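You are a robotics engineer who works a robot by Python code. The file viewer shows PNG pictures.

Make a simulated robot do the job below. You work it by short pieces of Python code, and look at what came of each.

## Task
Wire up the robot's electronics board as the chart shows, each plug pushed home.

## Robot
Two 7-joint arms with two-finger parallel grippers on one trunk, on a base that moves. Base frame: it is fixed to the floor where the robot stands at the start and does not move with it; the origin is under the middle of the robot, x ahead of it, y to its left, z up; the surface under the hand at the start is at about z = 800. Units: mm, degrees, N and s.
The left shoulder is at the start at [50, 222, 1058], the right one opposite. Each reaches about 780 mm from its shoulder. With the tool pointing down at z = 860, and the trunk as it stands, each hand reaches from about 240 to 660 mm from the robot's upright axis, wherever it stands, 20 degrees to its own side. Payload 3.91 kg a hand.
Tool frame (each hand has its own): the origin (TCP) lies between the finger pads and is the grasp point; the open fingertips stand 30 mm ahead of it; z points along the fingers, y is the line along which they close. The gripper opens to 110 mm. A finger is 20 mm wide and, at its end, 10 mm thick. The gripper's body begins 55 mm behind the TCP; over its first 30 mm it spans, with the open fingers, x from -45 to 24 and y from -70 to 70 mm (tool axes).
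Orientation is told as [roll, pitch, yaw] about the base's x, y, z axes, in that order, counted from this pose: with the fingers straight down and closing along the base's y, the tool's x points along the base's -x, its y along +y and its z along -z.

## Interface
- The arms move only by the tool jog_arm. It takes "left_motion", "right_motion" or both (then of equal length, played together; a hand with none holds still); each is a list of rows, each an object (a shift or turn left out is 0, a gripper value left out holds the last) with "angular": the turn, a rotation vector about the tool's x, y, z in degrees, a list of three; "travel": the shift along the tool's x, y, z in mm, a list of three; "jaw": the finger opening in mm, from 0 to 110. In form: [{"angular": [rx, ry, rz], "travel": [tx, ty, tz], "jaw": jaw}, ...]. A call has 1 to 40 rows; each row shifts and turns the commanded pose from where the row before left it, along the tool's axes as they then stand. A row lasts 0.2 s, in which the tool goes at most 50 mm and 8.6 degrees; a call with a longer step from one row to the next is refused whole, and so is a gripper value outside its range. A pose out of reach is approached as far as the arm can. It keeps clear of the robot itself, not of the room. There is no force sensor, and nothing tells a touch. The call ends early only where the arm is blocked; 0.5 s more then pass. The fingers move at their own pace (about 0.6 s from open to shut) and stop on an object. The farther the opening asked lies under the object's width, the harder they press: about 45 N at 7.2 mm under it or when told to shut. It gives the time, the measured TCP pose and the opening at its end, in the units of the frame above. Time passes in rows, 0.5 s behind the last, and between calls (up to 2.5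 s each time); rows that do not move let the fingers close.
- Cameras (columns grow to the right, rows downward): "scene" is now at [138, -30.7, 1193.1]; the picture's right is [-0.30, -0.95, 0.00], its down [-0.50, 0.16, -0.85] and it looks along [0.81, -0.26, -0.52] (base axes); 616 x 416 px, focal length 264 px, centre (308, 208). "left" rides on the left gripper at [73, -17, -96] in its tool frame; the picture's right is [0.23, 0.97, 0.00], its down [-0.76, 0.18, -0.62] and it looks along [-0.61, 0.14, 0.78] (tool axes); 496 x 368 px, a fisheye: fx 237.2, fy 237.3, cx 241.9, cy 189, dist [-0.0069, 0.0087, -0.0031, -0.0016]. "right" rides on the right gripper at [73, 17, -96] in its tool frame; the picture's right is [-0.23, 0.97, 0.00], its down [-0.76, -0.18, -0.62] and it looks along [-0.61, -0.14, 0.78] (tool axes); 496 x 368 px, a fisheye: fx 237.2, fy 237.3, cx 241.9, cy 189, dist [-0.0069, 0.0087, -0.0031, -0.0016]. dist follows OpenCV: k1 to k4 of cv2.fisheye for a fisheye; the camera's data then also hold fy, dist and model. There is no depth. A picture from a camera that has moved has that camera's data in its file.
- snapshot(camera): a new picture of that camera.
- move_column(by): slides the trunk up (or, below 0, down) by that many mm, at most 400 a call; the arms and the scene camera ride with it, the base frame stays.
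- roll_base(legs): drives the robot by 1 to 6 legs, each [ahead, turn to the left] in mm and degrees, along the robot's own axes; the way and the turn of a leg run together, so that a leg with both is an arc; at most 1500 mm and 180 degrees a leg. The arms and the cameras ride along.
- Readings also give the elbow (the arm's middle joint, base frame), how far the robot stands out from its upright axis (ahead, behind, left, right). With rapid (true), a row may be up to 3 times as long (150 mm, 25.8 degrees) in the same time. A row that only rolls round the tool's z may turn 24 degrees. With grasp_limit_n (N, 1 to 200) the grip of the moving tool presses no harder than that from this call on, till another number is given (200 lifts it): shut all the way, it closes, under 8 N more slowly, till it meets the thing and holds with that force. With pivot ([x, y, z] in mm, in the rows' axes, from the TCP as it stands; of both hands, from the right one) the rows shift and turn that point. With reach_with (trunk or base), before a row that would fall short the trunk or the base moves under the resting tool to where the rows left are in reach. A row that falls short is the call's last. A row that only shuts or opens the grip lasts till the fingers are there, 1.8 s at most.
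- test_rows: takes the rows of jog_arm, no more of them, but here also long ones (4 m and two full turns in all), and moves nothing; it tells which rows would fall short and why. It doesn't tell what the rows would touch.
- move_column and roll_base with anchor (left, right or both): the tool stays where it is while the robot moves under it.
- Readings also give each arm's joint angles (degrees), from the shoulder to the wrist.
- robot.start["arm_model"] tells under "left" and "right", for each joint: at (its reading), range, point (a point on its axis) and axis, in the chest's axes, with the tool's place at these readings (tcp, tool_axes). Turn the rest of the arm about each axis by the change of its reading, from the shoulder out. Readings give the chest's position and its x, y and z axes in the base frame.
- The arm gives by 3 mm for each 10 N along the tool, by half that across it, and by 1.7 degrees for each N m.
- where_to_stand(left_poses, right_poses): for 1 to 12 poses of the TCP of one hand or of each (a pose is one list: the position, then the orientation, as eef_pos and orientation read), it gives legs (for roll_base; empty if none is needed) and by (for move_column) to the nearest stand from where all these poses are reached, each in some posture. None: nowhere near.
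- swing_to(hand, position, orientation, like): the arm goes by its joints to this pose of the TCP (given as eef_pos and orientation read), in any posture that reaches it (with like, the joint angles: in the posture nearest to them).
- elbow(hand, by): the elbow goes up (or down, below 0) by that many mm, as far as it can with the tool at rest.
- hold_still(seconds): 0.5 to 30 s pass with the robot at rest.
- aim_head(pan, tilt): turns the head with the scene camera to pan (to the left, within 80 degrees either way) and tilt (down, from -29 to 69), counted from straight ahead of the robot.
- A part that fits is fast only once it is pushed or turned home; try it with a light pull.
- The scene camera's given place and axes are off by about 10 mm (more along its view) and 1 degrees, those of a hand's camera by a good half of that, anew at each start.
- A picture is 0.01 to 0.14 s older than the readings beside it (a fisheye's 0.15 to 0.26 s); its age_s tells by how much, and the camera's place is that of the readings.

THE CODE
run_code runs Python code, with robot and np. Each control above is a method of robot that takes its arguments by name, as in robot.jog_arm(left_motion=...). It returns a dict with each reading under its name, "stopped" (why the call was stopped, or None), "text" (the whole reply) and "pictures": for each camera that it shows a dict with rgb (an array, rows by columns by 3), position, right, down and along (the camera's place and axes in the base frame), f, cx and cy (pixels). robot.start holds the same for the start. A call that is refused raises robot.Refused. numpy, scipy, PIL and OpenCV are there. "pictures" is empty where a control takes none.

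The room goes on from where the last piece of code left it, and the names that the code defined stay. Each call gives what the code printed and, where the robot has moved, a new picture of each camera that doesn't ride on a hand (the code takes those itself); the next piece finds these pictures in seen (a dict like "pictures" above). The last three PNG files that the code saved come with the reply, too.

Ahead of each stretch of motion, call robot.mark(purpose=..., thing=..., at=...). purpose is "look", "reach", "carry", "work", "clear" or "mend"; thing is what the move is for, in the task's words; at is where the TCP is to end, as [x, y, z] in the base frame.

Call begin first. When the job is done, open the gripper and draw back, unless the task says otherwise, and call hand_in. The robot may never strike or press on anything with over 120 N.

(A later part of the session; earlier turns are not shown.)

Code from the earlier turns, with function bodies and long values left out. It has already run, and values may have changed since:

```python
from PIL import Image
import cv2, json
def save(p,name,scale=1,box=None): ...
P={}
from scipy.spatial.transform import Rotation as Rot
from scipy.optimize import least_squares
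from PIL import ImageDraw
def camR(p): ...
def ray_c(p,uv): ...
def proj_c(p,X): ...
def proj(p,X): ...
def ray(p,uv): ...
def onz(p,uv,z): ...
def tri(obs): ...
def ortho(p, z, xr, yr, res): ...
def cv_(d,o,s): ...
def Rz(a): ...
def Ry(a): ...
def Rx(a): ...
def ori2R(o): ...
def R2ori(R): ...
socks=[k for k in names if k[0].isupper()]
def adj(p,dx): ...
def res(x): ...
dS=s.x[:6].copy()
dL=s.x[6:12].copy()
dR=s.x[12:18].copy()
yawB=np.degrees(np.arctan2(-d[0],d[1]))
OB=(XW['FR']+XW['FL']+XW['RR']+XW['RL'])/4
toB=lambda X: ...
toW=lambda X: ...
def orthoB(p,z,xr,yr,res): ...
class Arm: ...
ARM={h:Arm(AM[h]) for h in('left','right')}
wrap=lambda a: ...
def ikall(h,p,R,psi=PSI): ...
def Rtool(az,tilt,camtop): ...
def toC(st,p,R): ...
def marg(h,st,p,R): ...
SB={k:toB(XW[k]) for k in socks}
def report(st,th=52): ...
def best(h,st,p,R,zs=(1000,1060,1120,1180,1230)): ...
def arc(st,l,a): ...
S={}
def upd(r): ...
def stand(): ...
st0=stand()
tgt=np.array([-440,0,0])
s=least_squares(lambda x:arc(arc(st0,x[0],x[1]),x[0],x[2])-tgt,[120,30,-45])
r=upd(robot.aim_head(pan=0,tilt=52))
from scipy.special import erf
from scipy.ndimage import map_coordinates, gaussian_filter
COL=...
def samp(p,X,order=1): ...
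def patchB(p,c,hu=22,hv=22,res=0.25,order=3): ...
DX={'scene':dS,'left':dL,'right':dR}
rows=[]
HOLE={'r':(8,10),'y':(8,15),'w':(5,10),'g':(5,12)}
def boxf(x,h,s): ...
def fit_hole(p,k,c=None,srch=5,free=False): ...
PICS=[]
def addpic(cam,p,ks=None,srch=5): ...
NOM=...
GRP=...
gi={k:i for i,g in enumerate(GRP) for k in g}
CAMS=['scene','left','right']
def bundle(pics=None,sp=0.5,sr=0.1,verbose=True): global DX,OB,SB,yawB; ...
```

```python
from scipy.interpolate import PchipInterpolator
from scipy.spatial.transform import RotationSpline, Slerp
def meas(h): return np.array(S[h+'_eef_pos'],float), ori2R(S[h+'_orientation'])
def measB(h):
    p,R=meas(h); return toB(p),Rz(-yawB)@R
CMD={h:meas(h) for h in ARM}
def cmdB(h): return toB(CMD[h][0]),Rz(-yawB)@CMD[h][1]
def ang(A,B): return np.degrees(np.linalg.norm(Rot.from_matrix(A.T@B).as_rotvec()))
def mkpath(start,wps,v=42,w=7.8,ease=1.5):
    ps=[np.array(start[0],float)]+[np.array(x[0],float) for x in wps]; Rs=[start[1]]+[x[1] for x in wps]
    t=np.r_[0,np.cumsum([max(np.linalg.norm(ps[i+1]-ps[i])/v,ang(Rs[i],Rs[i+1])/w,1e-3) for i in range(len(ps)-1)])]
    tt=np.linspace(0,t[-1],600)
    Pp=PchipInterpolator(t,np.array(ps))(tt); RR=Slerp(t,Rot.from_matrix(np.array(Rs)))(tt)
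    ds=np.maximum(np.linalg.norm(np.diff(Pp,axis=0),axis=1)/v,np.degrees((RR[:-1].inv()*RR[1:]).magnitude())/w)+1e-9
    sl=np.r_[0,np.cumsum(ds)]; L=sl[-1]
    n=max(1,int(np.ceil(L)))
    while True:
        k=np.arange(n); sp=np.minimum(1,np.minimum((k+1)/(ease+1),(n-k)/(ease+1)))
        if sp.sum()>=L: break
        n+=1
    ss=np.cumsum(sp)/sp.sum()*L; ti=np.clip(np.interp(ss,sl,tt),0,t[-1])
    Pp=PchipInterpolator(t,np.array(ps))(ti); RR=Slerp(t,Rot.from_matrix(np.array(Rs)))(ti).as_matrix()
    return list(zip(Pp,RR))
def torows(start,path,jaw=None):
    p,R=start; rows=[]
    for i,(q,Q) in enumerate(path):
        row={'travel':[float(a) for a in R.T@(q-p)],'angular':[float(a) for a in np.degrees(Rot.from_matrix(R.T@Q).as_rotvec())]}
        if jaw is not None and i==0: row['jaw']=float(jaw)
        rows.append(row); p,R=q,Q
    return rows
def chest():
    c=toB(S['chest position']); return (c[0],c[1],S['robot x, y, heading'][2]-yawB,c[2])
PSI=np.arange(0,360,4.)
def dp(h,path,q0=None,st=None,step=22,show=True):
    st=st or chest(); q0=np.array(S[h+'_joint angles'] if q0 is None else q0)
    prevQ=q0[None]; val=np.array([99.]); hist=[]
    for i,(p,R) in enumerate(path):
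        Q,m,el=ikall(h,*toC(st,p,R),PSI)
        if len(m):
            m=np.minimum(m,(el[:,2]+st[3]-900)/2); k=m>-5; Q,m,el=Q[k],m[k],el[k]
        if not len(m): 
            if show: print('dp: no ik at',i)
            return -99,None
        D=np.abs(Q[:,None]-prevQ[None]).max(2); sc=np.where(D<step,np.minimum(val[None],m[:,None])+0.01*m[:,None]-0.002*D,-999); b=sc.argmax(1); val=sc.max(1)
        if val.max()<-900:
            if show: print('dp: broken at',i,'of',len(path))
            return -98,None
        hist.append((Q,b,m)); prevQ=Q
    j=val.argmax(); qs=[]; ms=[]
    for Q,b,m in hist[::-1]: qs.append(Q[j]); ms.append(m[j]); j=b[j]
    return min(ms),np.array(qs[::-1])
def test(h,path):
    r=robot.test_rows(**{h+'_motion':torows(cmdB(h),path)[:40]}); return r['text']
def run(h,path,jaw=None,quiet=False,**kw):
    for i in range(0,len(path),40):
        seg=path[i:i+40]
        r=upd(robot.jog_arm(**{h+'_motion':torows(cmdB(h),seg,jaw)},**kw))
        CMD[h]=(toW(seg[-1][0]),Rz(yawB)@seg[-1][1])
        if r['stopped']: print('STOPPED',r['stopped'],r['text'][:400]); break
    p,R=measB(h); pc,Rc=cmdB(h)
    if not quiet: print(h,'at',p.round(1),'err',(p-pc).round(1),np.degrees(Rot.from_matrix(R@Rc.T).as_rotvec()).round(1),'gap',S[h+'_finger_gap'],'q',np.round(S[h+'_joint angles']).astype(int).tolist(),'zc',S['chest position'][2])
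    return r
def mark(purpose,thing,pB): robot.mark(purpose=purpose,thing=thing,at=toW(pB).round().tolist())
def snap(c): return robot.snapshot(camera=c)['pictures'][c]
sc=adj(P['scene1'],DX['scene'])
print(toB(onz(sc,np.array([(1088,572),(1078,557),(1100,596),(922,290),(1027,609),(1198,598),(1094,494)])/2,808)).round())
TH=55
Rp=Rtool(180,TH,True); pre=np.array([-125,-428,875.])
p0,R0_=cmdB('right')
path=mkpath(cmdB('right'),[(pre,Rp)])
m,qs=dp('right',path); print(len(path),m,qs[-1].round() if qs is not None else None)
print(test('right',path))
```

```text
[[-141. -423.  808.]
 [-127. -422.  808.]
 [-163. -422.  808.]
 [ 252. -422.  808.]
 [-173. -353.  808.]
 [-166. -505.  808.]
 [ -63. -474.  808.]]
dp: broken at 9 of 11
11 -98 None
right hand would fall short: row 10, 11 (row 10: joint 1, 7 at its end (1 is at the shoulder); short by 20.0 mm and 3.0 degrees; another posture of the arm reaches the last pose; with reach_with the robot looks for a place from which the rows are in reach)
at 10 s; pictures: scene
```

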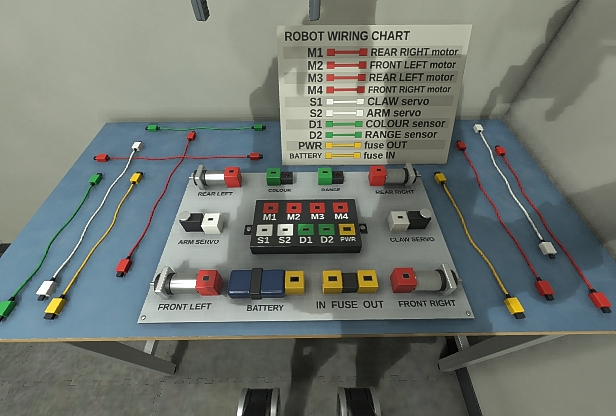

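```python
def fam(h,p,R,st=None,n=3,mm=2):
    st=st or chest(); Q,m,el=ikall(h,*toC(st,p,R),PSI); N=len(PSI)
    if not len(m): print('  none'); return
    for b in range(4):
        k=np.where((m[b*N:(b+1)*N]>mm))[0]+b*N
        if not len(k): continue
        for seg in np.split(k,np.where(np.diff(k)>1)[0]+1):
            j=seg[m[seg].argmax()]
            print('  br',b,'psi',PSI[seg[0]%N],PSI[seg[-1]%N],'best',int(m[j]),Q[j].round().astype(int).tolist(),'el',(el[j]@Rz(st[2]).T+[st[0],st[1],st[3]]).round().astype(int).tolist())
Ri=Rtool(0,90-TH,False)
for nm,p,R in(('near',[-125,-423,825],Rp),('mid',[-120,-300,930],Rtool(0,0,False)),('FR',SB['FR']+[-10,0,35],Ri),('M4',SB['M4']+[-10,0,35],Ri),('RR',SB['RR']+[-10,0,35],Ri),('M1',SB['M1']+[-10,0,35],Ri),('far-20',[130,-400,825],Rtool(-20,TH,True)),('far-60',[50,-400,825],Rtool(-60,TH,True)),('far-100',[-50,-450,825],Rtool(-100,TH,True)),('far-140',[-90,-430,825],Rtool(-140,TH,True))):
    print(nm); fam('right',p,R)
```

```text
near
  br 0 psi 40.0 72.0 best 12 [83, 49, -130, 65, 116, -103, 8] el [-188, -444, 1122]
  br 0 psi 244.0 316.0 best 18 [81, -4, 124, 65, -143, -89, -46] el [-98, -224, 1099]
  br 1 psi 64.0 72.0 best 3 [71, 53, -107, 65, -76, 111, -169] el [-209, -455, 1091]
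  br 1 psi 244.0 320.0 best 19 [82, -3, 128, 65, 34, 88, 136] el [-97, -230, 1107]
mid
  br 0 psi 72.0 116.0 best 13 [112, 76, -123, 130, 87, -78, 53] el [-305, -513, 1182]
  br 1 psi 72.0 116.0 best 13 [112, 76, -123, 130, -93, 78, -127] el [-305, -513, 1182]
  br 2 psi 32.0 76.0 best 13 [-32, 133, 7, 130, 103, -45, 50] el [-268, -445, 1321]
  br 3 psi 32.0 76.0 best 13 [-32, 133, 7, 130, -77, 45, -130] el [-268, -445, 1321]
FR
M4
  br 0 psi 40.0 196.0 best 32 [84, 26, -111, 111, 39, -73, 101] el [-117, -341, 1124]
  br 1 psi 40.0 124.0 best 25 [91, 23, -119, 111, -138, 69, -74] el [-110, -329, 1153]
  br 1 psi 188.0 192.0 best 4 [8, -15, -21, 111, 158, 89, -167] el [-332, -144, 878]
RR
  br 0 psi 44.0 200.0 best 49 [76, 38, -96, 95, 44, -61, 71] el [-153, -398, 1099]
  br 1 psi 44.0 140.0 best 32 [87, 36, -111, 95, -132, 55, -102] el [-141, -390, 1139]
M1
  br 0 psi 36.0 180.0 best 24 [65, 1, -90, 89, 30, -88, 88] el [-121, -214, 1032]
  br 1 psi 36.0 124.0 best 22 [76, 0, -101, 89, -140, 82, -82] el [-103, -209, 1082]
  br 1 psi 172.0 180.0 best 5 [23, -18, -44, 89, 159, 92, -138] el [-269, -124, 907]
far-20
  br 0 psi 48.0 172.0 best 56 [55, 58, -85, 87, 8, -46, -88] el [-245, -469, 1060]
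  br 0 psi 196.0 228.0 best 11 [25, -12, 38, 87, -6, -48, 157] el [-250, -180, 900]
  br 0 psi 296.0 316.0 best 8 [90, -15, 137, 87, -5, -40, 57] el [-99, -166, 1143]
far-60
  br 0 psi 48.0 212.0 best 34 [12, 13, -6, 94, -36, -80, -116] el [-310, -292, 878]
  br 1 psi 48.0 80.0 best 16 [86, 44, -129, 94, -147, 82, 137] el [-169, -425, 1128]
  br 1 psi 136.0 212.0 best 26 [12, 4, 3, 94, 138, 75, 57] el [-310, -250, 872]
far-100
  br 0 psi 48.0 88.0 best 17 [85, 48, -128, 92, 57, -98, -24] el [-183, -440, 1127]
  br 0 psi 152.0 216.0 best 19 [15, -3, 16, 92, -62, -94, -106] el [-295, -218, 876]
  br 0 psi 316.0 316.0 best 2 [94, -19, 145, 92, 148, -29, -40] el [-105, -143, 1164]
  br 1 psi 48.0 88.0 best 16 [85, 48, -128, 92, -123, 98, 156] el [-183, -440, 1127]
  br 1 psi 152.0 216.0 best 19 [15, -3, 16, 92, 118, 94, 74] el [-295, -218, 876]
  br 1 psi 316.0 316.0 best 2 [94, -19, 145, 92, -32, 29, 140] el [-105, -143, 1164]
far-140
  br 0 psi 44.0 72.0 best 13 [87, 42, -134, 76, 93, -100, -7] el [-161, -417, 1133]
  br 0 psi 204.0 232.0 best 9 [34, -14, 42, 76, -87, -105, -86] el [-212, -172, 926]
  br 0 psi 292.0 300.0 best 3 [84, -18, 128, 76, -160, -63, -59] el [-105, -151, 1116]
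  br 1 psi 204.0 232.0 best 9 [34, -14, 42, 76, 93, 105, 94] el [-212, -172, 926]
  br 1 psi 292.0 316.0 best 8 [90, -13, 139, 76, 7, 61, 129] el [-98, -174, 1141]
at 10 s; pictures: none, as the robot has not moved
```

```python
def marg0(h,st,p,R):
    Q,m,el=ikall(h,*toC(st,p,R),PSI); N=len(PSI)
    if not len(m): return -99
    ps=PSI if h=='right' else (180-PSI)%360
    k=(ps>=20)&(ps<=150)&(el[:N,2]+st[3]>930)
    return int(m[:N][k].max()) if k.any() else -99
c=chest()
T=[('nearR1',[-125,-423,825],Rp),('nearR2',[-150,-505,825],Rp),('nearW1',[-48,-474,825],Rp),('nearY1',[-158,-353,825],Rp),('FR',SB['FR']+[-12,0,35],Ri),('FRhi',SB['FR']+[-12,0,70],Ri),('OUT',SB['OUT']+[-12,0,50],Ri),('M4',SB['M4']+[-10,0,35],Ri),('RR',SB['RR']+[-10,0,35],Ri),('M1',SB['M1']+[-10,0,35],Ri),('far-20',[150,-400,825],Rtool(-20,TH,True))]
print([t[0] for t in T])
for u in(-437,-470,-500,-530):
    for z in(1060,1110,1160,1200,1235):
        print(u,z,[marg0('right',(u,c[1],c[2],z),p,R) for _,p,R in T])
```

```text
['nearR1', 'nearR2', 'nearW1', 'nearY1', 'FR', 'FRhi', 'OUT', 'M4', 'RR', 'M1', 'far-20']
-437 1060 [4, 2, 0, 10, -13, -14, -7, 26, 43, 24, 49]
-437 1110 [10, 7, 0, 13, -10, -13, -4, 28, 45, 24, 54]
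-437 1160 [12, 12, -99, 16, -4, -8, 0, 32, 48, 24, 61]
-437 1200 [16, 15, -99, 20, 1, -3, 5, 36, 52, 23, 55]
-437 1235 [16, 17, -99, 21, 7, 1, 11, 41, 57, 22, 47]
-470 1060 [4, 3, -99, 9, -7, -8, -1, 33, 48, 23, 58]
-470 1110 [8, 6, -99, 12, -4, -7, 0, 35, 52, 23, 59]
-470 1160 [10, 10, -99, 15, 0, -3, 5, 39, 54, 23, 52]
-470 1200 [12, 11, -99, 17, 6, 1, 10, 43, 55, 22, 45]
-470 1235 [9, -99, -99, 19, 11, 6, 15, 45, 53, 21, 36]
-500 1060 [2, 1, -99, 8, -1, -2, 3, 40, 50, 22, 55]
-500 1110 [5, 4, -99, 11, 0, -1, 5, 42, 53, 22, 50]
-500 1160 [7, 5, -99, 13, 5, 2, 9, 44, 53, 21, 42]
-500 1200 [0, -99, -99, 14, 10, 6, 14, 46, 51, 20, 33]
-500 1235 [-99, -99, -99, 16, 15, 10, 19, 46, 47, 19, 23]
-530 1060 [0, -1, -99, 6, 4, 3, 9, 44, 51, 21, 45]
-530 1110 [0, -99, -99, 8, 6, 4, 11, 46, 50, 20, 39]
-530 1160 [-99, -99, -99, 10, 11, 7, 15, 46, 46, 19, 29]
-530 1200 [-99, -99, -99, 12, 15, 11, 19, 45, 41, 17, 18]
-530 1235 [-99, -99, -99, 6, 20, 15, 24, 43, 35, 16, 1]
at 10 s; pictures: none, as the robot has not moved
```

```python
def pick_q(h,p,R,st=None):
    st=st or chest(); Q,m,el=ikall(h,*toC(st,p,R),PSI); N=len(PSI)
    ps=PSI if h=='right' else (180-PSI)%360
    k=np.where((ps>=20)&(ps<=150)&(el[:N,2]+st[3]>930))[0]; j=k[m[k].argmax()]; return Q[j],m[j]
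def jpath(h,q0,q1,st=None,n=9):
    st=st or chest(); M=Rz(st[2]); o=np.array([st[0],st[1],st[3]])
    for t in np.linspace(0,1,n):
        p,R,pts,_=ARM[h].fk(np.array(q0)*(1-t)+np.array(q1)*t,True)
        print(' tcp',(M@p+o).round(),'wrist',(M@pts[5]+o).round(),'elbow',(M@pts[3]+o).round())
c=chest(); st=(c[0],c[1],c[2],1233)
pm=np.array([-115,-420,960.]); Rm=Rtool(180,40,True)
q1,m=pick_q('right',pm,Rm,st); print(q1.round(),m)
jpath('right',S['right_joint angles'],q1,st)
path=mkpath((pm,Rm),[(np.array([-125,-423,870.]),Rp)]); print(dp('right',path,q1,st))
```

```text
[  99.   62. -128.   85.  110.  -99.   17.] 16.16201906281377
 tcp [ -88. -311. 1311.] wrist [ -88. -311. 1501.] elbow [-341. -436. 1440.]
 tcp [ -49. -319. 1327.] wrist [-109. -422. 1475.] elbow [-385. -470. 1407.]
 tcp [   2. -381. 1363.] wrist [-129. -508. 1416.] elbow [-411. -497. 1360.]
 tcp [  45. -491. 1348.] wrist [-132. -557. 1336.] elbow [-416. -515. 1308.]
 tcp [  75. -580. 1245.] wrist [-115. -566. 1252.] elbow [-400. -525. 1261.]
 tcp [  79. -587. 1093.] wrist [ -82. -541. 1182.] elbow [-367. -525. 1227.]
 tcp [  41. -523.  967.] wrist [ -46. -497. 1134.] elbow [-323. -518. 1211.]
 tcp [ -36. -453.  920.] wrist [ -15. -451. 1109.] elbow [-277. -503. 1218.]
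 tcp [-115. -420.  960.] wrist [   7. -420. 1106.] elbow [-238. -484. 1245.]
(np.float64(15.47238006314386), array([[  97.14226947,   59.06797685, -130.68206835,   81.5266296 ,  112.15296   ,  -97.54234003,   14.93994643],
       [  89.51388774,   54.4238539 , -129.70087292,   73.98533013,  113.82054843,  -98.01673242,   11.79712667],
       [  81.84429719,   49.09112707, -128.84889197,   64.71827665,  115.6122361 ,  -99.34267722,    7.87172699],
       [  78.96613125,   45.46999249, -130.95139623,   59.19465789,  118.13622144,  -99.52761994,    5.0432709 ]]))
at 10 s; pictures: none, as the robot has not moved
```

```python
HANDPTS=np.array([[x,y,z] for x in(-10,10) for y in(-65,65) for z in(30,)]+[[x,y,z] for x in(-45,24) for y in(-75,75) for z in(-55,-100)]+[[92,y,z] for y in(-30,30) for z in(-90,-120)],float)
def jstat(h,q0,q1,st,n=15):
    M=Rz(st[2]); o=np.array([st[0],st[1],st[3]]); A=[];Tt=[]
    for t in np.linspace(0,1,n):
        p,R,pts,_=ARM[h].fk(np.array(q0)*(1-t)+np.array(q1)*t,True)
        A.append((HANDPTS@R.T+p)@M.T+o); Tt.append(np.r_[M@p+o,M@pts[5]+o,M@pts[3]+o])
    A=np.vstack(A); Tt=np.array(Tt)
    return dict(hmin=A.min(0).round(),hmax=A.max(0).round(),wv=Tt[:,4].min().round(),ev=Tt[:,7].min().round(),L=np.linalg.norm(np.diff(Tt[:,:3],axis=0),axis=1).sum().round())
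for pm_,Rm_ in(([-100,-300,1000],Rtool(180,20,True)),([-100,-250,1000],Rtool(0,0,False)),([-60,-300,1050],Rtool(0,0,False)),([-100,-330,1000],Rtool(0,0,False)),([-40,-300,1000],Rtool(0,20,False)),([-110,-340,980],Rtool(180,35,True))):
    q1,m=pick_q('right',pm_,Rm_,st); print(pm_,q1.round(),round(m),jstat('right',S['right_joint angles'],q1,st))
```

```text
[-100, -300, 1000] [ 103.   63. -117.  111.  105.  -88.   44.] 27 {'hmin': array([-189., -575.,  955.]), 'hmax': array([ 150., -225., 1482.]), 'wv': np.float64(-507.0), 'ev': np.float64(-526.0), 'L': np.float64(760.0)}
[-100, -250, 1000] [ 115.   61. -128.  128.   90.  -70.   63.] 16 {'hmin': array([-193., -504.,  970.]), 'hmax': array([ 134., -157., 1461.]), 'wv': np.float64(-479.0), 'ev': np.float64(-526.0), 'L': np.float64(604.0)}
[-60, -300, 1050] [ 114.   67. -117.  117.   96.  -82.   47.] 27 {'hmin': array([-192., -555., 1020.]), 'hmax': array([ 143., -225., 1492.]), 'wv': np.float64(-496.0), 'ev': np.float64(-526.0), 'L': np.float64(661.0)}
[-100, -330, 1000] [ 112.   77. -123.  124.   87.  -78.   45.] 20 {'hmin': array([-192., -557.,  970.]), 'hmax': array([ 111., -236., 1477.]), 'wv': np.float64(-492.0), 'ev': np.float64(-526.0), 'L': np.float64(637.0)}
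[-40, -300, 1000] [ 113.   72. -128.  127.   68.  -62.   60.] 17 {'hmin': array([-193., -519.,  968.]), 'hmax': array([ 122., -219., 1456.]), 'wv': np.float64(-486.0), 'ev': np.float64(-526.0), 'L': np.float64(514.0)}
[-110, -340, 980] [ 103.   59. -126.   97.  113.  -94.   32.] 21 {'hmin': array([-186., -617.,  914.]), 'hmax': array([ 158., -236., 1476.]), 'wv': np.float64(-536.0), 'ev': np.float64(-526.0), 'L': np.float64(851.0)}
at 10 s; pictures: none, as the robot has not moved
```

```python
def swing(h,p,R,like):
    r=upd(robot.swing_to(hand=h,position=toW(p).tolist(),orientation=R2ori(Rz(yawB)@R).tolist(),like=[float(a) for a in like]))
    CMD[h]=(toW(p),Rz(yawB)@R)
    pm,Rm=measB(h); print('swing',r['stopped'],pm.round(1),(pm-p).round(1),round(ang(R,Rm),1),np.round(S[h+'_joint angles']).tolist()); return r
def column(by,**kw):
    z0=S['chest position'][2]
    r=upd(robot.move_column(by=float(by),**kw))
    for h in ARM:
        if kw.get('anchor') not in(h,'both'): CMD[h]=meas(h)
    print('column',r['stopped'],S['chest position'],S['trunk travel left (down, up)']); return r
mark('reach','red cable plug for FRONT RIGHT motor',[-125,-423,870])
column(74)
pm_=np.array([-100,-255,1000.]); Rm_=Rtool(0,0,False)
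q1,m=pick_q('right',pm_,Rm_)
r=swing('right',pm_,Rm_,q1)
pre=np.array([-112,-423,868.])
path=mkpath(cmdB('right'),[(pre,Rp)])
print(dp('right',path)[0]); print(test('right',path))
```

```text
column None [229.5, 53.0, 1231.9] [-474.0, 9.0]
swing None [-100.9 -255.4  999.9] [-0.9 -0.4 -0.1] 0.3 [112.0, 63.0, -125.0, 128.0, 89.0, -72.0, 61.0]
13.88752636747023
every row is in reach
at 18 s; pictures: scene
```

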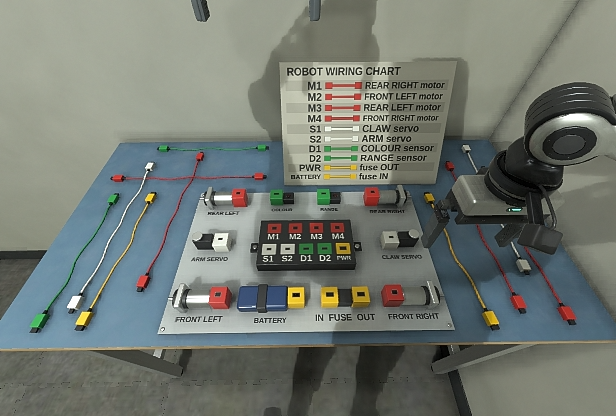

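```python
e=addpic('right',snap('right')); print(list(e['obs'])); save(e['p'],'a.png',2)
e=addpic('scene',seen['scene'])
run('right',path,jaw=44)
pk=snap('right'); save(pk,'b.png',3)
```

```text
['FR', 'OUT', 'IN', 'BAT', 'CLAW', 'PWR', 'D2', 'D1', 'S2', 'S1', 'M3', 'M2', 'M1', 'RR', 'COL', 'RL']
right at [-110.5 -423.   866.9] err [ 1.5 -0.  -1.1] [ 0.1  0.1 -0.3] gap 44.0 q [75, 44, -125, 53, 115, -103, 3] zc 1232.4
at 20 s; pictures: scene, a.png, b.png
```

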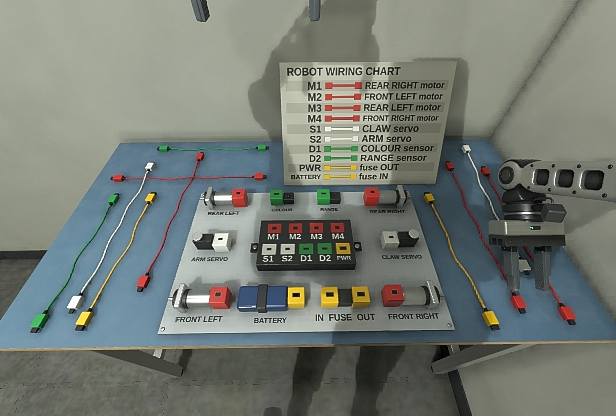

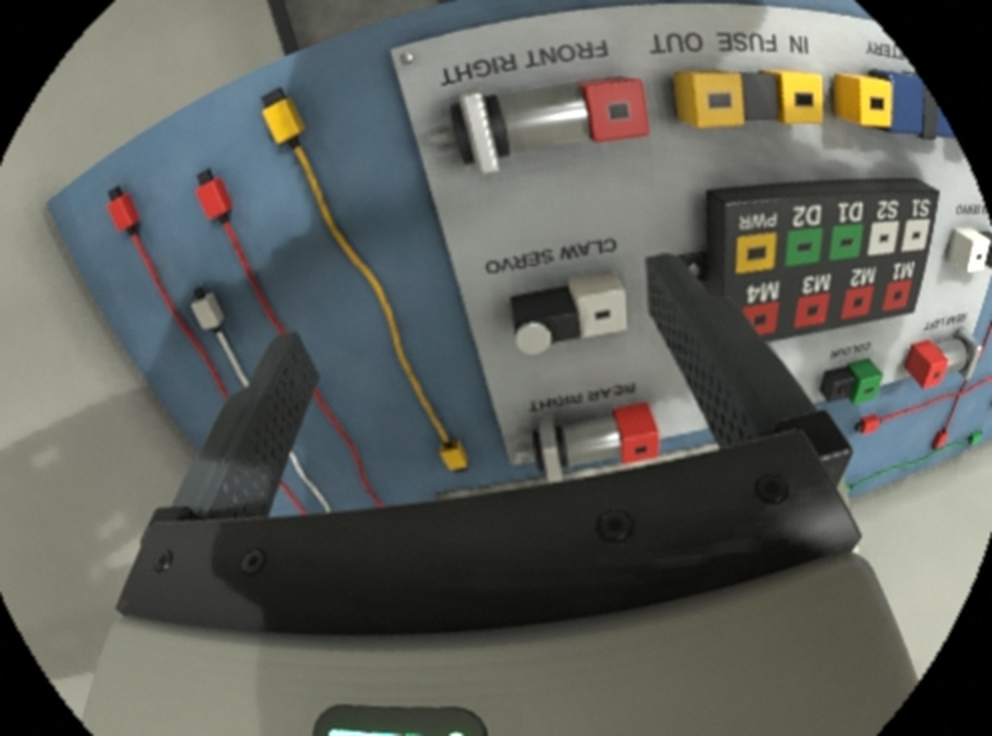

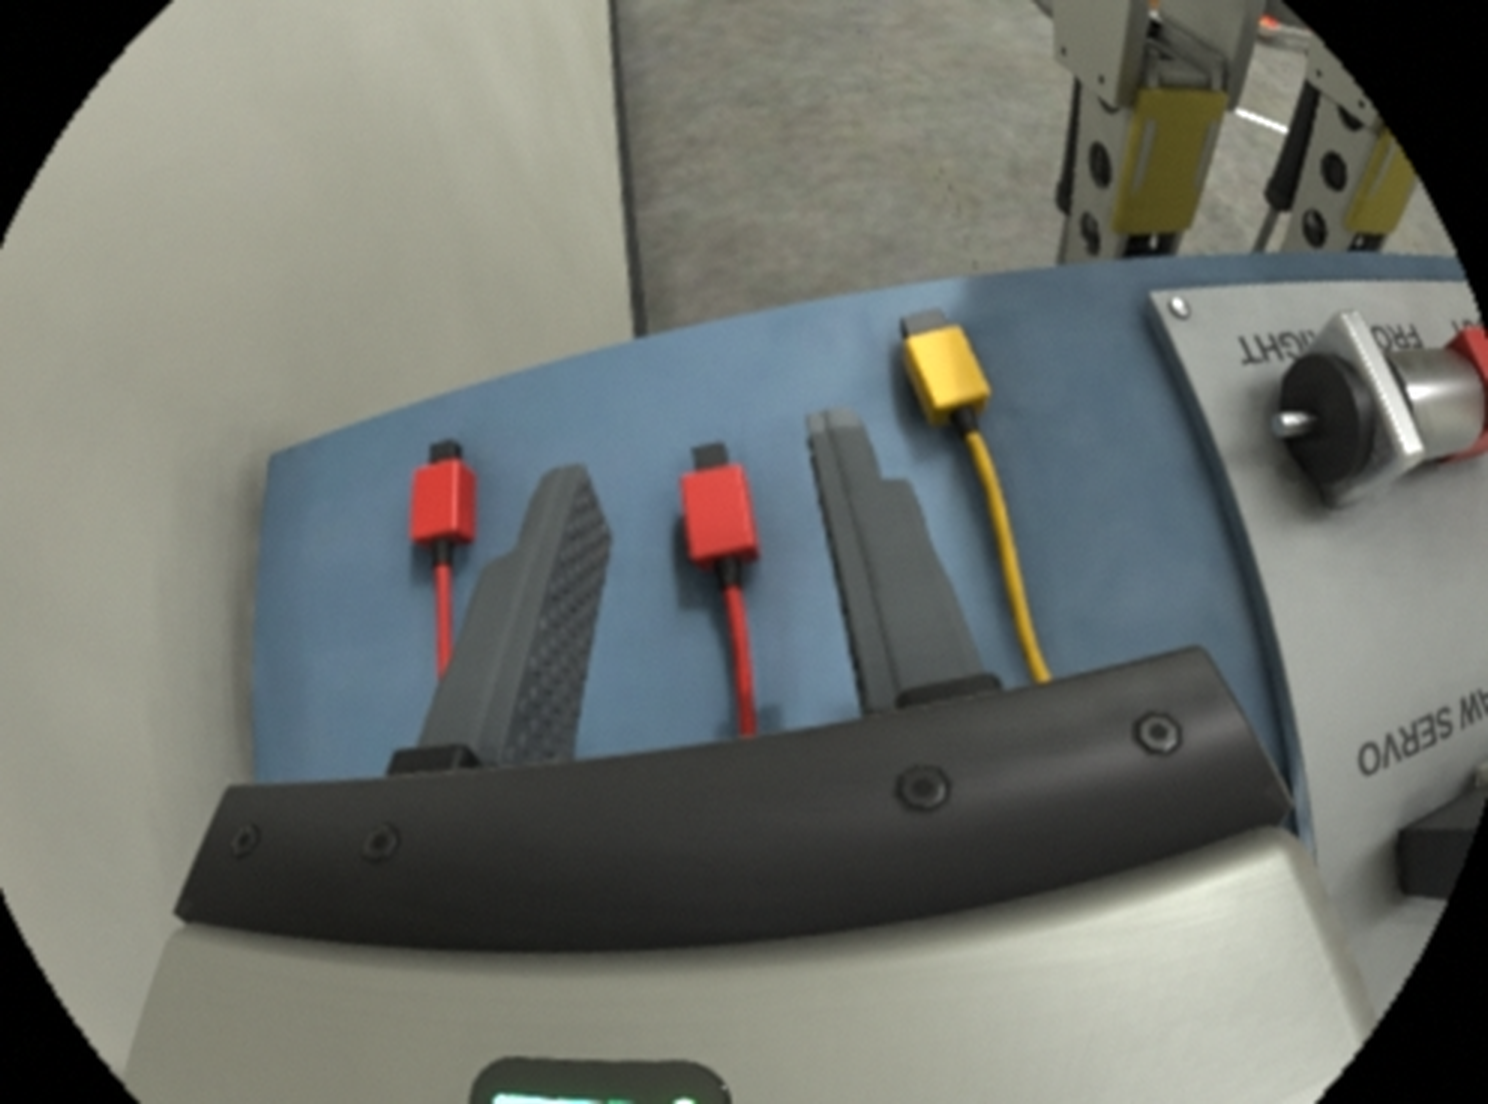

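```python
from scipy.special import ndtr
from scipy.ndimage import binary_dilation, distance_transform_edt
FACES=[((0,1,3,2),(-1,0,0)),((4,6,7,5),(1,0,0)),((0,4,5,1),(0,-1,0)),((2,3,7,6),(0,1,0)),((0,2,6,4),(0,0,-1)),((1,5,7,3),(0,0,1))]
def boxpts(lo,hi): return np.array([[x,y,z] for x in(lo[0],hi[0]) for y in(lo[1],hi[1]) for z in(lo[2],hi[2])],float)
def render(p,boxes,roi,sig,ss=2):
    "boxes: list of (corners(8,3) world, R) back to front; returns coverage (6*nbox,h,w)"
    x0,y0,x1,y1=roi; xs=x0+(np.arange((x1-x0)*ss)+.5)/ss; ys=y0+(np.arange((y1-y0)*ss)+.5)/ss
    cov=np.zeros((6*len(boxes),len(ys),len(xs)),np.float32)
    for b,(C,R) in enumerate(boxes):
        uv=proj(p,C); tot=np.zeros(cov.shape[1:],np.float32); loc={}
        for f,(ix,nm) in enumerate(FACES):
            if (R@nm)@(p['position']-C[list(ix)].mean(0))<=0: continue
            q=uv[list(ix)]; ar=np.sum(q[:,0]*np.roll(q[:,1],-1)-q[:,1]*np.roll(q[:,0],-1)); sg=np.sign(ar); cs=[]
            for i in range(4):
                a=q[i]; d=q[(i+1)%4]-a; d=d/np.hypot(*d)*sg
                cs.append(np.clip(((d[0]*(ys-a[1]))[:,None]-(d[1]*(xs-a[0]))[None])*ss+.5,0,1))
            c=np.clip(cs[0]+cs[2]-1,0,1)*np.clip(cs[1]+cs[3]-1,0,1); loc[f]=c; tot+=c
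        k=1/np.maximum(tot,1); cov[:6*b]*=(1-np.minimum(tot,1))
        for f,c in loc.items(): cov[6*b+f]=c*k
    out=np.zeros((len(cov),y1-y0,x1-x0),np.float32)
    for i,c in enumerate(cov):
        if c.any(): out[i]=cv2.resize(cv2.GaussianBlur(c,(0,0),sig*ss),(x1-x0,y1-y0),interpolation=cv2.INTER_AREA)
    return out
# plug frame: x toward tip, origin at the body's front face centre; dims L,W,T, tip l,w,t
DIM={'r':[28,18,12,10,9,7],'y':[28,23,12,10,14,7],'w':[28,18,10,10,9,4],'g':[28,20,10,10,11,4]}
def plugboxes(p,t,R,d):
    L,W,T,l,w,tt=d
    parts=[((-L-8,-2.7,-2.7),(-L,2.7,2.7)),((-L,-W/2,-T/2),(0,W/2,T/2)),((0,-w/2,-tt/2),(l,w/2,tt/2))]
    cx=(p['position']-t)@R[:,0]
    order=[0,1,2] if cx>0 else ([2,1,0] if cx<-L else [0,2,1])
    return [(boxpts(*parts[i])@R.T+t,R) for i in order]
SIG={'scene':0.45,'left':0.5,'right':0.9}
class View:
    def __init__(s,cam,p,boxes,excl=None,mar=None):
        s.cam=cam; s.p=p; s.sig=SIG[cam]; mar=mar or (3 if cam=='right' else 2)
        uv=np.vstack([proj(p,b[0]) for b in boxes]); H,W=p['rgb'].shape[:2]
        s.roi=(max(0,int(uv[:,0].min())-8),max(0,int(uv[:,1].min())-8),min(W,int(uv[:,0].max())+9),min(H,int(uv[:,1].max())+9))
        x0,y0,x1,y1=s.roi; s.I=np.asarray(p['rgb'])[y0:y1,x0:x1].astype(np.float32)
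        a=render(p,boxes,s.roi,0.3).sum(0)>0.3
        s.m=distance_transform_edt(~a)<=mar
        _,ii=distance_transform_edt(s.m,return_indices=True); s.bg=s.I[ii[0],ii[1]]
        s.bg=cv2.GaussianBlur(s.bg,(0,0),0.6)
    def res(s,boxes,p=None,img=False):
        c=render(p or s.p,boxes,s.roi,s.sig); c=c[:,s.m].T; y=s.I[s.m]-(1-c.sum(1))[:,None]*s.bg[s.m]
        # faces of one box share a colour weakly
        nb=len(boxes); Lm=np.kron(np.eye(nb),np.eye(6)-1/6)*0.3+np.eye(6*nb)*1e-4
        w=np.linalg.solve(c.T@c+Lm,c.T@y); r=c@w-y
        if img: o=s.I.copy(); o[s.m]+=r; return o
        return r.ravel()/8
def overlay(p,boxes,sc=8,pad=14,roi=None,col=(0,255,255)):
    uv=np.vstack([proj(p,b[0]) for b in boxes])
    x0,y0,x1,y1=roi or (int(uv[:,0].min())-pad,int(uv[:,1].min())-pad,int(uv[:,0].max())+pad,int(uv[:,1].max())+pad)
    im=Image.fromarray(np.asarray(p['rgb'])).crop((x0,y0,x1,y1)).resize(((x1-x0)*sc,(y1-y0)*sc),Image.BICUBIC); d=ImageDraw.Draw(im)
    for C,R in boxes:
        q=(proj(p,C)-[x0,y0])*sc
        for ix,nm in FACES:
            if (R@nm)@(p['position']-C[list(ix)].mean(0))>0: d.line([tuple(q[i]) for i in ix+ix[:1]],fill=col,width=1)
    return im
def montage(ims,name,h=420):
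    ims=[i.resize((int(i.width*h/i.height),h)) for i in ims]; o=Image.new('RGB',(sum(i.width for i in ims),h)); x=0
    for i in ims: o.paste(i,(x,0)); x+=i.width
    o.save(name)
def gn(f,x,step,it=6,c=3.):
    x=np.array(x,float); step=np.array(step,float)*np.ones(len(x))
    for k in range(it):
        r=f(x); J=np.array([(f(x+np.eye(len(x))[i]*step[i])-r)/step[i] for i in range(len(x))]).T; w=1/(1+(r/c)**2)
        Hh=J.T@(J*w[:,None])+1e-6*np.eye(len(x)); dx=-np.linalg.solve(Hh,J.T@(w*r)); dx/=max(1,np.abs(dx/step).max()/25); x+=dx
        if np.abs(dx/step).max()<0.2: break
    return x,np.sqrt(np.diag(np.linalg.inv(Hh))),np.sqrt(np.mean(r**2))
x=bundle()
def cam(e): return adj(e['p'],DX[e['cam']]+e.get('dx',0))
ePK=dict(cam='right',p=pk,obs={})
eA=PICS[-2]; eS=PICS[3]
ZT=795
for e,uvs in((ePK,np.array([(712,468),(727,560),(922,330),(955,410)])/3),(eA,np.array([(210,183),(218,210),(277,105),(287,128)])/2)):
    print(toB(onz(cam(e),uvs,807)).round(1))
```

```text
rms 0.55 OB [652.5 -57.    0. ] -15.13 z [838.8 830.6 830.7 830.5 828.6 830.6] sd z 2.1
scene [-3.78  0.19 -6.54  0.27  0.35  0.47] [1.45 1.79 1.85 0.1  0.14 0.14]
left [-3.28  6.17 -2.6   0.15 -0.15 -0.16] [1.69 1.86 1.95 0.14 0.15 0.14]
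right [ 5.79 -0.11  2.72  0.31  0.16  0.2 ] [1.55 1.79 1.83 0.1  0.12 0.13]
[[-156.4 -426.8  807. ]
 [-129.9 -426.4  807. ]
 [-187.1 -360.9  807. ]
 [-159.7 -358.9  807. ]]
[[-151.9 -425.   807. ]
 [-131.9 -427.8  807. ]
 [-181.5 -358.5  807. ]
 [-165.1 -357.4  807. ]]
at 20 s; pictures: none, as the robot has not moved
```

```python
def flat(u,v,az,d,zt): return toW([u,v,zt+d[2]/2]),Rz(yawB+az)
def fit_flat(es,col,x0,free=False,zt=None,rounds=2):
    x=np.r_[x0,[zt or ZT],DIM[col][:5]] if free else np.array(x0,float)
    def B(p,x):
        d=(list(x[4:9])+[DIM[col][5]]) if free else DIM[col]
        return plugboxes(p,*flat(x[0],x[1],x[2],d,x[3] if free else (zt or ZT)),d)
    for k in range(rounds):
        V=[View(e['cam'],cam(e),B(cam(e),x)) for e in es]
        x,sd,rms=gn(lambda x:np.concatenate([v.res(B(v.p,x)) for v in V]),x,[.2,.2,.5,.2,.2,.2,.2,.2,.2][:len(x)])
    return x,sd,rms,[overlay(v.p,B(v.p,x),pad=8) for v in V]
ims=[]
for col,x0 in(('r',(-156,-426.5,180)),('y',(-186,-360,183))):
    x,sd,rms,im=fit_flat([ePK,eA,eS,PICS[-1]],col,x0,free=True,rounds=3); print(col,x.round(1),sd.round(2),rms); ims+=im[:3]
montage(ims,'a.png',330)
```

```text
r [-153.4 -426.2  180.2  798.4   23.1   16.5   13.8    9.     9.9] [0.02 0.02 0.06 0.06 0.03 0.03 0.07 0.04 0.06] 1.4239025927475937
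y [-183.1 -358.8  183.6  795.6   23.4   16.5   15.1    8.4   13.2] [0.02 0.01 0.06 0.05 0.02 0.02 0.05 0.05 0.06] 2.4511700331932835
at 20 s; pictures: a.png
```

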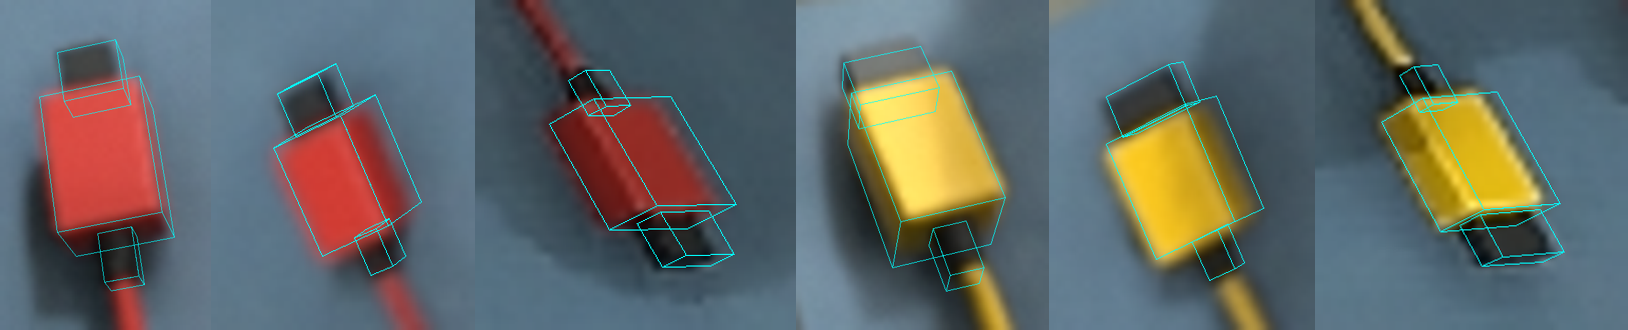

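```python
def mount_from(p,pos,ori):
    R=ori2R(ori); return R.T@(p['position']-np.array(pos)),R.T@camR(p)
ms={'right':[mount_from(P['right'],robot.start['right_eef_pos'],robot.start['right_orientation']),mount_from(P['right1'],[488.8,-333.0,1236.5],[-0.1,0.1,-15.3]),mount_from(pk,S['right_eef_pos'],S['right_orientation'])],
 'left':[mount_from(P['left'],robot.start['left_eef_pos'],robot.start['left_orientation']),mount_from(P['left1'],[689.3,-19.0,1197.9],[-0.1,-0.2,-15.3])]}
for h in ms:
    for t,R in ms[h]: print(h,t.round(2),R.T.round(4).tolist())
Mr=np.diag([1,-1,1.])
tm=np.mean([t for t,R in ms['right']]+[Mr@t for t,R in ms['left']],0)
Rm=Rot.from_matrix([R for t,R in ms['right']]+[Mr@R@np.diag([-1,1,1]) for t,R in ms['left']]).mean().as_matrix()
MNT={'right':(tm,Rm),'left':(Mr@tm,Mr@Rm@np.diag([-1,1,1]))}
def intool(h,p,dx=None):
    q=dict(p); q['position']=MNT[h][0]; q['right'],q['down'],q['along']=MNT[h][1].T
    return adj(q,DX[h] if dx is None else dx)
def toolpose(h,p):
    R=camR(p)@MNT[h][1].T; return p['position']-R@MNT[h][0],R
def fingers(g): return [(boxpts((-10,g/2,0),(10,g/2+10,30)),np.eye(3)),(boxpts((-10,-g/2-10,0),(10,-g/2,30)),np.eye(3))]
ims=[]
for h,p,g in(('right',pk,44),('right',eA['p'],110),('left',P['left1'],110)):
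    q=intool(h,p)
    for b in fingers(g): ims.append(overlay(q,[b],pad=10))
montage(ims[:4],'a.png',420); montage(ims[4:],'b.png',500)
```

```text
right [ 73.37  15.53 -96.3 ] [[-0.2295, 0.9733, -0.0006], [-0.7611, -0.1799, -0.6232], [-0.6067, -0.1426, 0.7821]]
right [ 72.87  16.23 -96.4 ] [[-0.2269, 0.9739, -0.0038], [-0.7602, -0.1796, -0.6244], [-0.6087, -0.1388, 0.7811]]
right [ 73.99  16.62 -95.93] [[-0.2275, 0.9738, 0.0033], [-0.7621, -0.1759, -0.6231], [-0.6062, -0.1442, 0.7821]]
left [ 72.5  -17.13 -94.93] [[0.2269, 0.9739, 0.0014], [-0.7611, 0.1782, -0.6236], [-0.6076, 0.1405, 0.7817]]
left [ 71.57 -17.77 -96.42] [[0.2262, 0.9741, -0.0016], [-0.7633, 0.1763, -0.6215], [-0.6051, 0.1418, 0.7834]]
at 20 s; pictures: a.png, b.png
```

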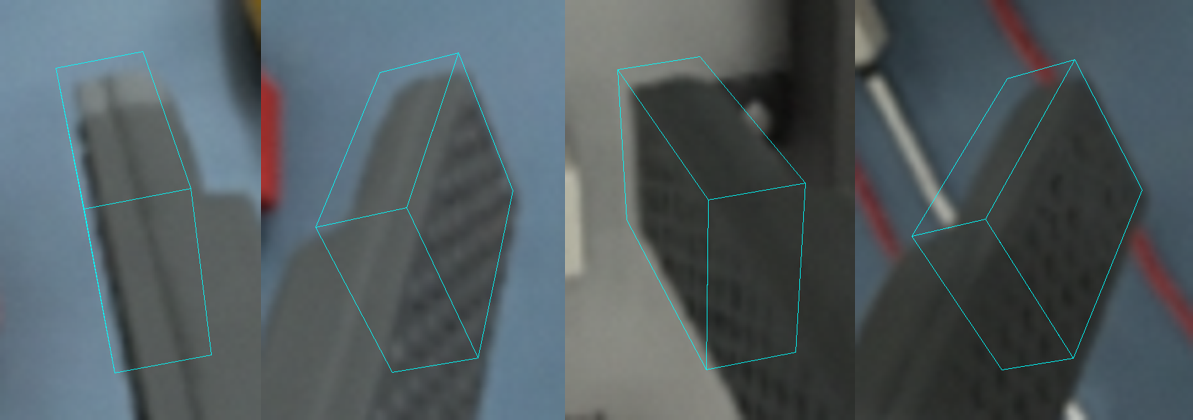

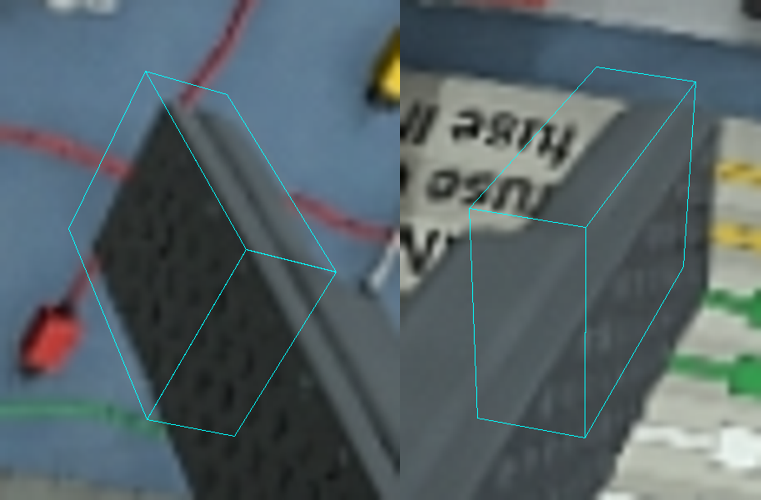

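```python
def crop(p,box,sc,gam=1.0):
    a=np.asarray(p['rgb']).astype(float); a=(255*(a/255)**gam).astype(np.uint8)
    return Image.fromarray(a).crop(box).resize(((box[2]-box[0])*sc,(box[3]-box[1])*sc),Image.BICUBIC)
montage([crop(P['left1'],(310,150,410,250),7,0.7),crop(P['left'],(80,110,180,210),7,0.7)],'a.png',700)
```

```text
at 20 s; pictures: a.png
```

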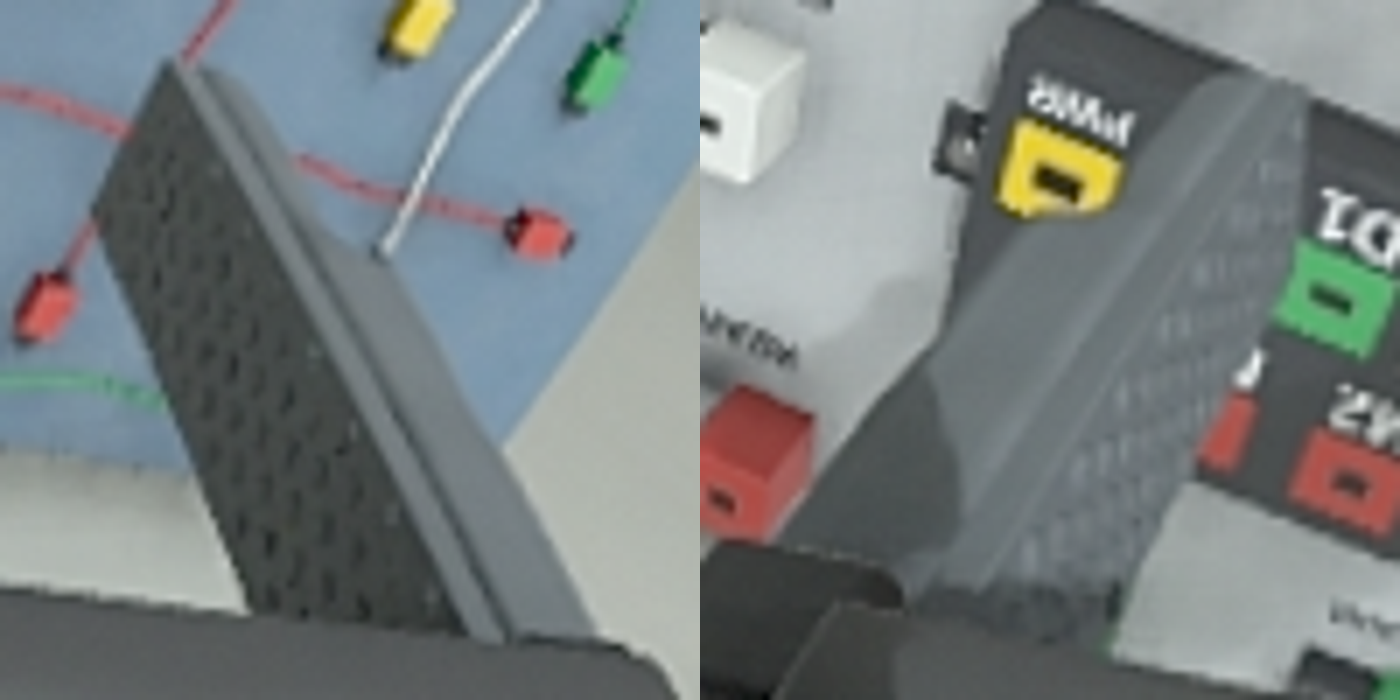

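```python
def edge_pts(q,A,B,n,srch,thr=4):
    im=np.asarray(q['rgb']).astype(float); out=[]
    for t in np.linspace(0,1,n):
        X=A*(1-t)+B*t; u=proj(q,X)[0]; d=proj(q,X+(B-A)*.01)[0]-u; d/=np.hypot(*d); nr=np.array([-d[1],d[0]])
        s=np.arange(-srch-1,srch+1.01,.25); pts=u+s[:,None,None]*nr+np.array([-1,0,1])[None,:,None]*d-0.5
        pr=np.stack([map_coordinates(im[...,c],[pts[...,1],pts[...,0]],order=1) for c in range(3)],-1).mean(1)
        g=np.linalg.norm(pr[4:]-pr[:-4],axis=1); g=gaussian_filter(g,1.5); j=g.argmax()
        if j<2 or j>len(g)-3 or g[j]<thr: continue
        o=0.5*(g[j-1]-g[j+1])/(g[j-1]-2*g[j]+g[j+1]); out.append((t,u+(s[j+2]+o*.25)*nr,nr))
    return out
FL_={'far':((-1,-22),(-1,22),10),'near':((1,-22),(1,18),8),'tip':((-.55,30),(.55,30),5)}
def fline(kind,sg,g,fp):
    a,b,n=FL_[kind]; hw=10+fp[0]; dz=fp[1] if kind=='tip' else 0
    return np.array([a[0]*hw,sg*(g/2+fp[2]),a[1]+dz]),np.array([b[0]*hw,sg*(g/2+fp[2]),b[1]+dz]),n
FPICS=[('right',pk,44,[-1]),('right',eA['p'],110,[-1,1]),('right',P['right'],110,[-1,1]),('right',P['right1'],110,[-1,1]),('left',P['left'],110,[-1,1]),('left',P['left1'],110,[-1,1])]
fp=np.zeros(3)
def get_fobs(srch,kinds):
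    o=[]
    for h,p,g,sgs in FPICS:
        q=intool(h,p)
        for sg in sgs:
            for kind in kinds:
                A,B,n=fline(kind,sg,g,fp); e=edge_pts(q,A,B,n,srch)
                if len(e)>=3: o.append((h,p,g,sg,kind,np.array([a[0] for a in e]),np.array([a[1] for a in e]),np.array([a[2] for a in e])))
    return o
def bolt(p,u):
    im=np.asarray(p['rgb']).astype(float).mean(2); 
    def f(x):
        th=np.linspace(0,2*np.pi,48,endpoint=False); rs=[]
        return 0
    return u
BOLT={'right':np.array([(163.0,560.0),(253.0,561.0),(615.0,526.0),(771.5,488.5)])/2,'left':np.array([(230.0,442.5),(379.0,474.0),(710.5,516.5),(796.5,520.0)])/2}
montage([crop(P['right1'],(int(u)-14,int(v)-14,int(u)+14,int(v)+14),10,0.6) for u,v in BOLT['right']]+[crop(P['left1'],(int(u)-14,int(v)-14,int(u)+14,int(v)+14),10,0.6) for u,v in BOLT['left']],'a.png',200)
def fres(dxs,fp,FO,bp):
    out=[]
    for h,p,g,sg,kind,t,uv,nr in FO:
        A,B,n=fline(kind,sg,g,fp); X=A*(1-t[:,None])+B*t[:,None]
        out.append(((proj(intool(h,p,dxs[h]),X)-uv)*nr).sum(1)/0.5)
    Xb=np.array([[bp[0],y,bp[1]] for y in(-bp[2],-bp[3],bp[3],bp[2])])
    for h,p in(('right',P['right1']),('left',P['left1'])): out.append(((proj(intool(h,p,dxs[h]),Xb)-BOLT[h])/0.4).ravel())
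    out.append(fp/np.array([.3,.3,.2]))
    return np.concatenate(out)
bp=np.array([20,-63,50,30.])
D0={h:DX[h].copy() for h in ARM}
for srch,kinds in((5,['far','tip']),(3,['far','tip']),(2,['far','tip','near']),(1.5,['far','tip','near'])):
    FO=get_fobs(srch,kinds)
    f=lambda x:np.r_[fres({'left':x[:6],'right':x[6:12]},x[12:15],FO,x[15:]),(x[3:6]-D0['left'][3:])/.25,(x[9:12]-D0['right'][3:])/.25,x[:3]/5,x[6:9]/5]
    s=least_squares(f,np.r_[DX['left'],DX['right'],fp,bp],loss='cauchy'); DX['left'],DX['right'],fp,bp=s.x[:6],s.x[6:12],s.x[12:15],s.x[15:]
    print(s.x.round(2),np.median(np.abs(s.fun)))
print(np.sqrt(np.diag(np.linalg.inv(s.jac.T@s.jac))).round(2)); print(s.fun[-31:].round(1))
```

```text
[ -6.16   4.19  -5.13   0.07  -0.08  -0.23   3.89  -0.65   1.07   0.42   0.35   0.2   -0.01   0.01   0.77  22.89 -63.94  45.99  25.25] 0.23990595556718652
[ -6.09   4.22  -5.27   0.15  -0.12  -0.08   3.96  -0.76   1.09   0.36   0.32   0.22  -0.     0.01   0.78  22.86 -63.85  46.1   25.3 ] 0.20584587257534295
[ -5.92   3.97  -5.31   0.14  -0.16  -0.05   3.82  -0.94   1.06   0.42   0.34   0.22  -0.3    0.01   0.73  23.19 -63.81  45.98  25.23] 0.2681874561964953
[ -5.97   3.98  -5.18   0.13  -0.16  -0.04   3.87  -0.95   1.2    0.4    0.33   0.22  -0.28   0.01   0.68  23.07 -63.68  46.02  25.24] 0.28589168150081623
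[0.37 0.39 0.59 0.16 0.14 0.11 0.33 0.38 0.59 0.15 0.13 0.07 0.06 0.3  0.19 0.48 0.62 0.34 0.19]
[-0.2  0.2  0.2  0.8 -0.2 -0.7  0.8  0.1  0.3  0.9 -0.1 -0.   0.2 -2.3 -0.3 -1.5 -0.9  0.   3.4 -0.1 -0.   0.5  0.4  0.7  0.1 -1.2  0.8 -1.   0.8 -0.2  0.2]
at 20 s; pictures: a.png
```

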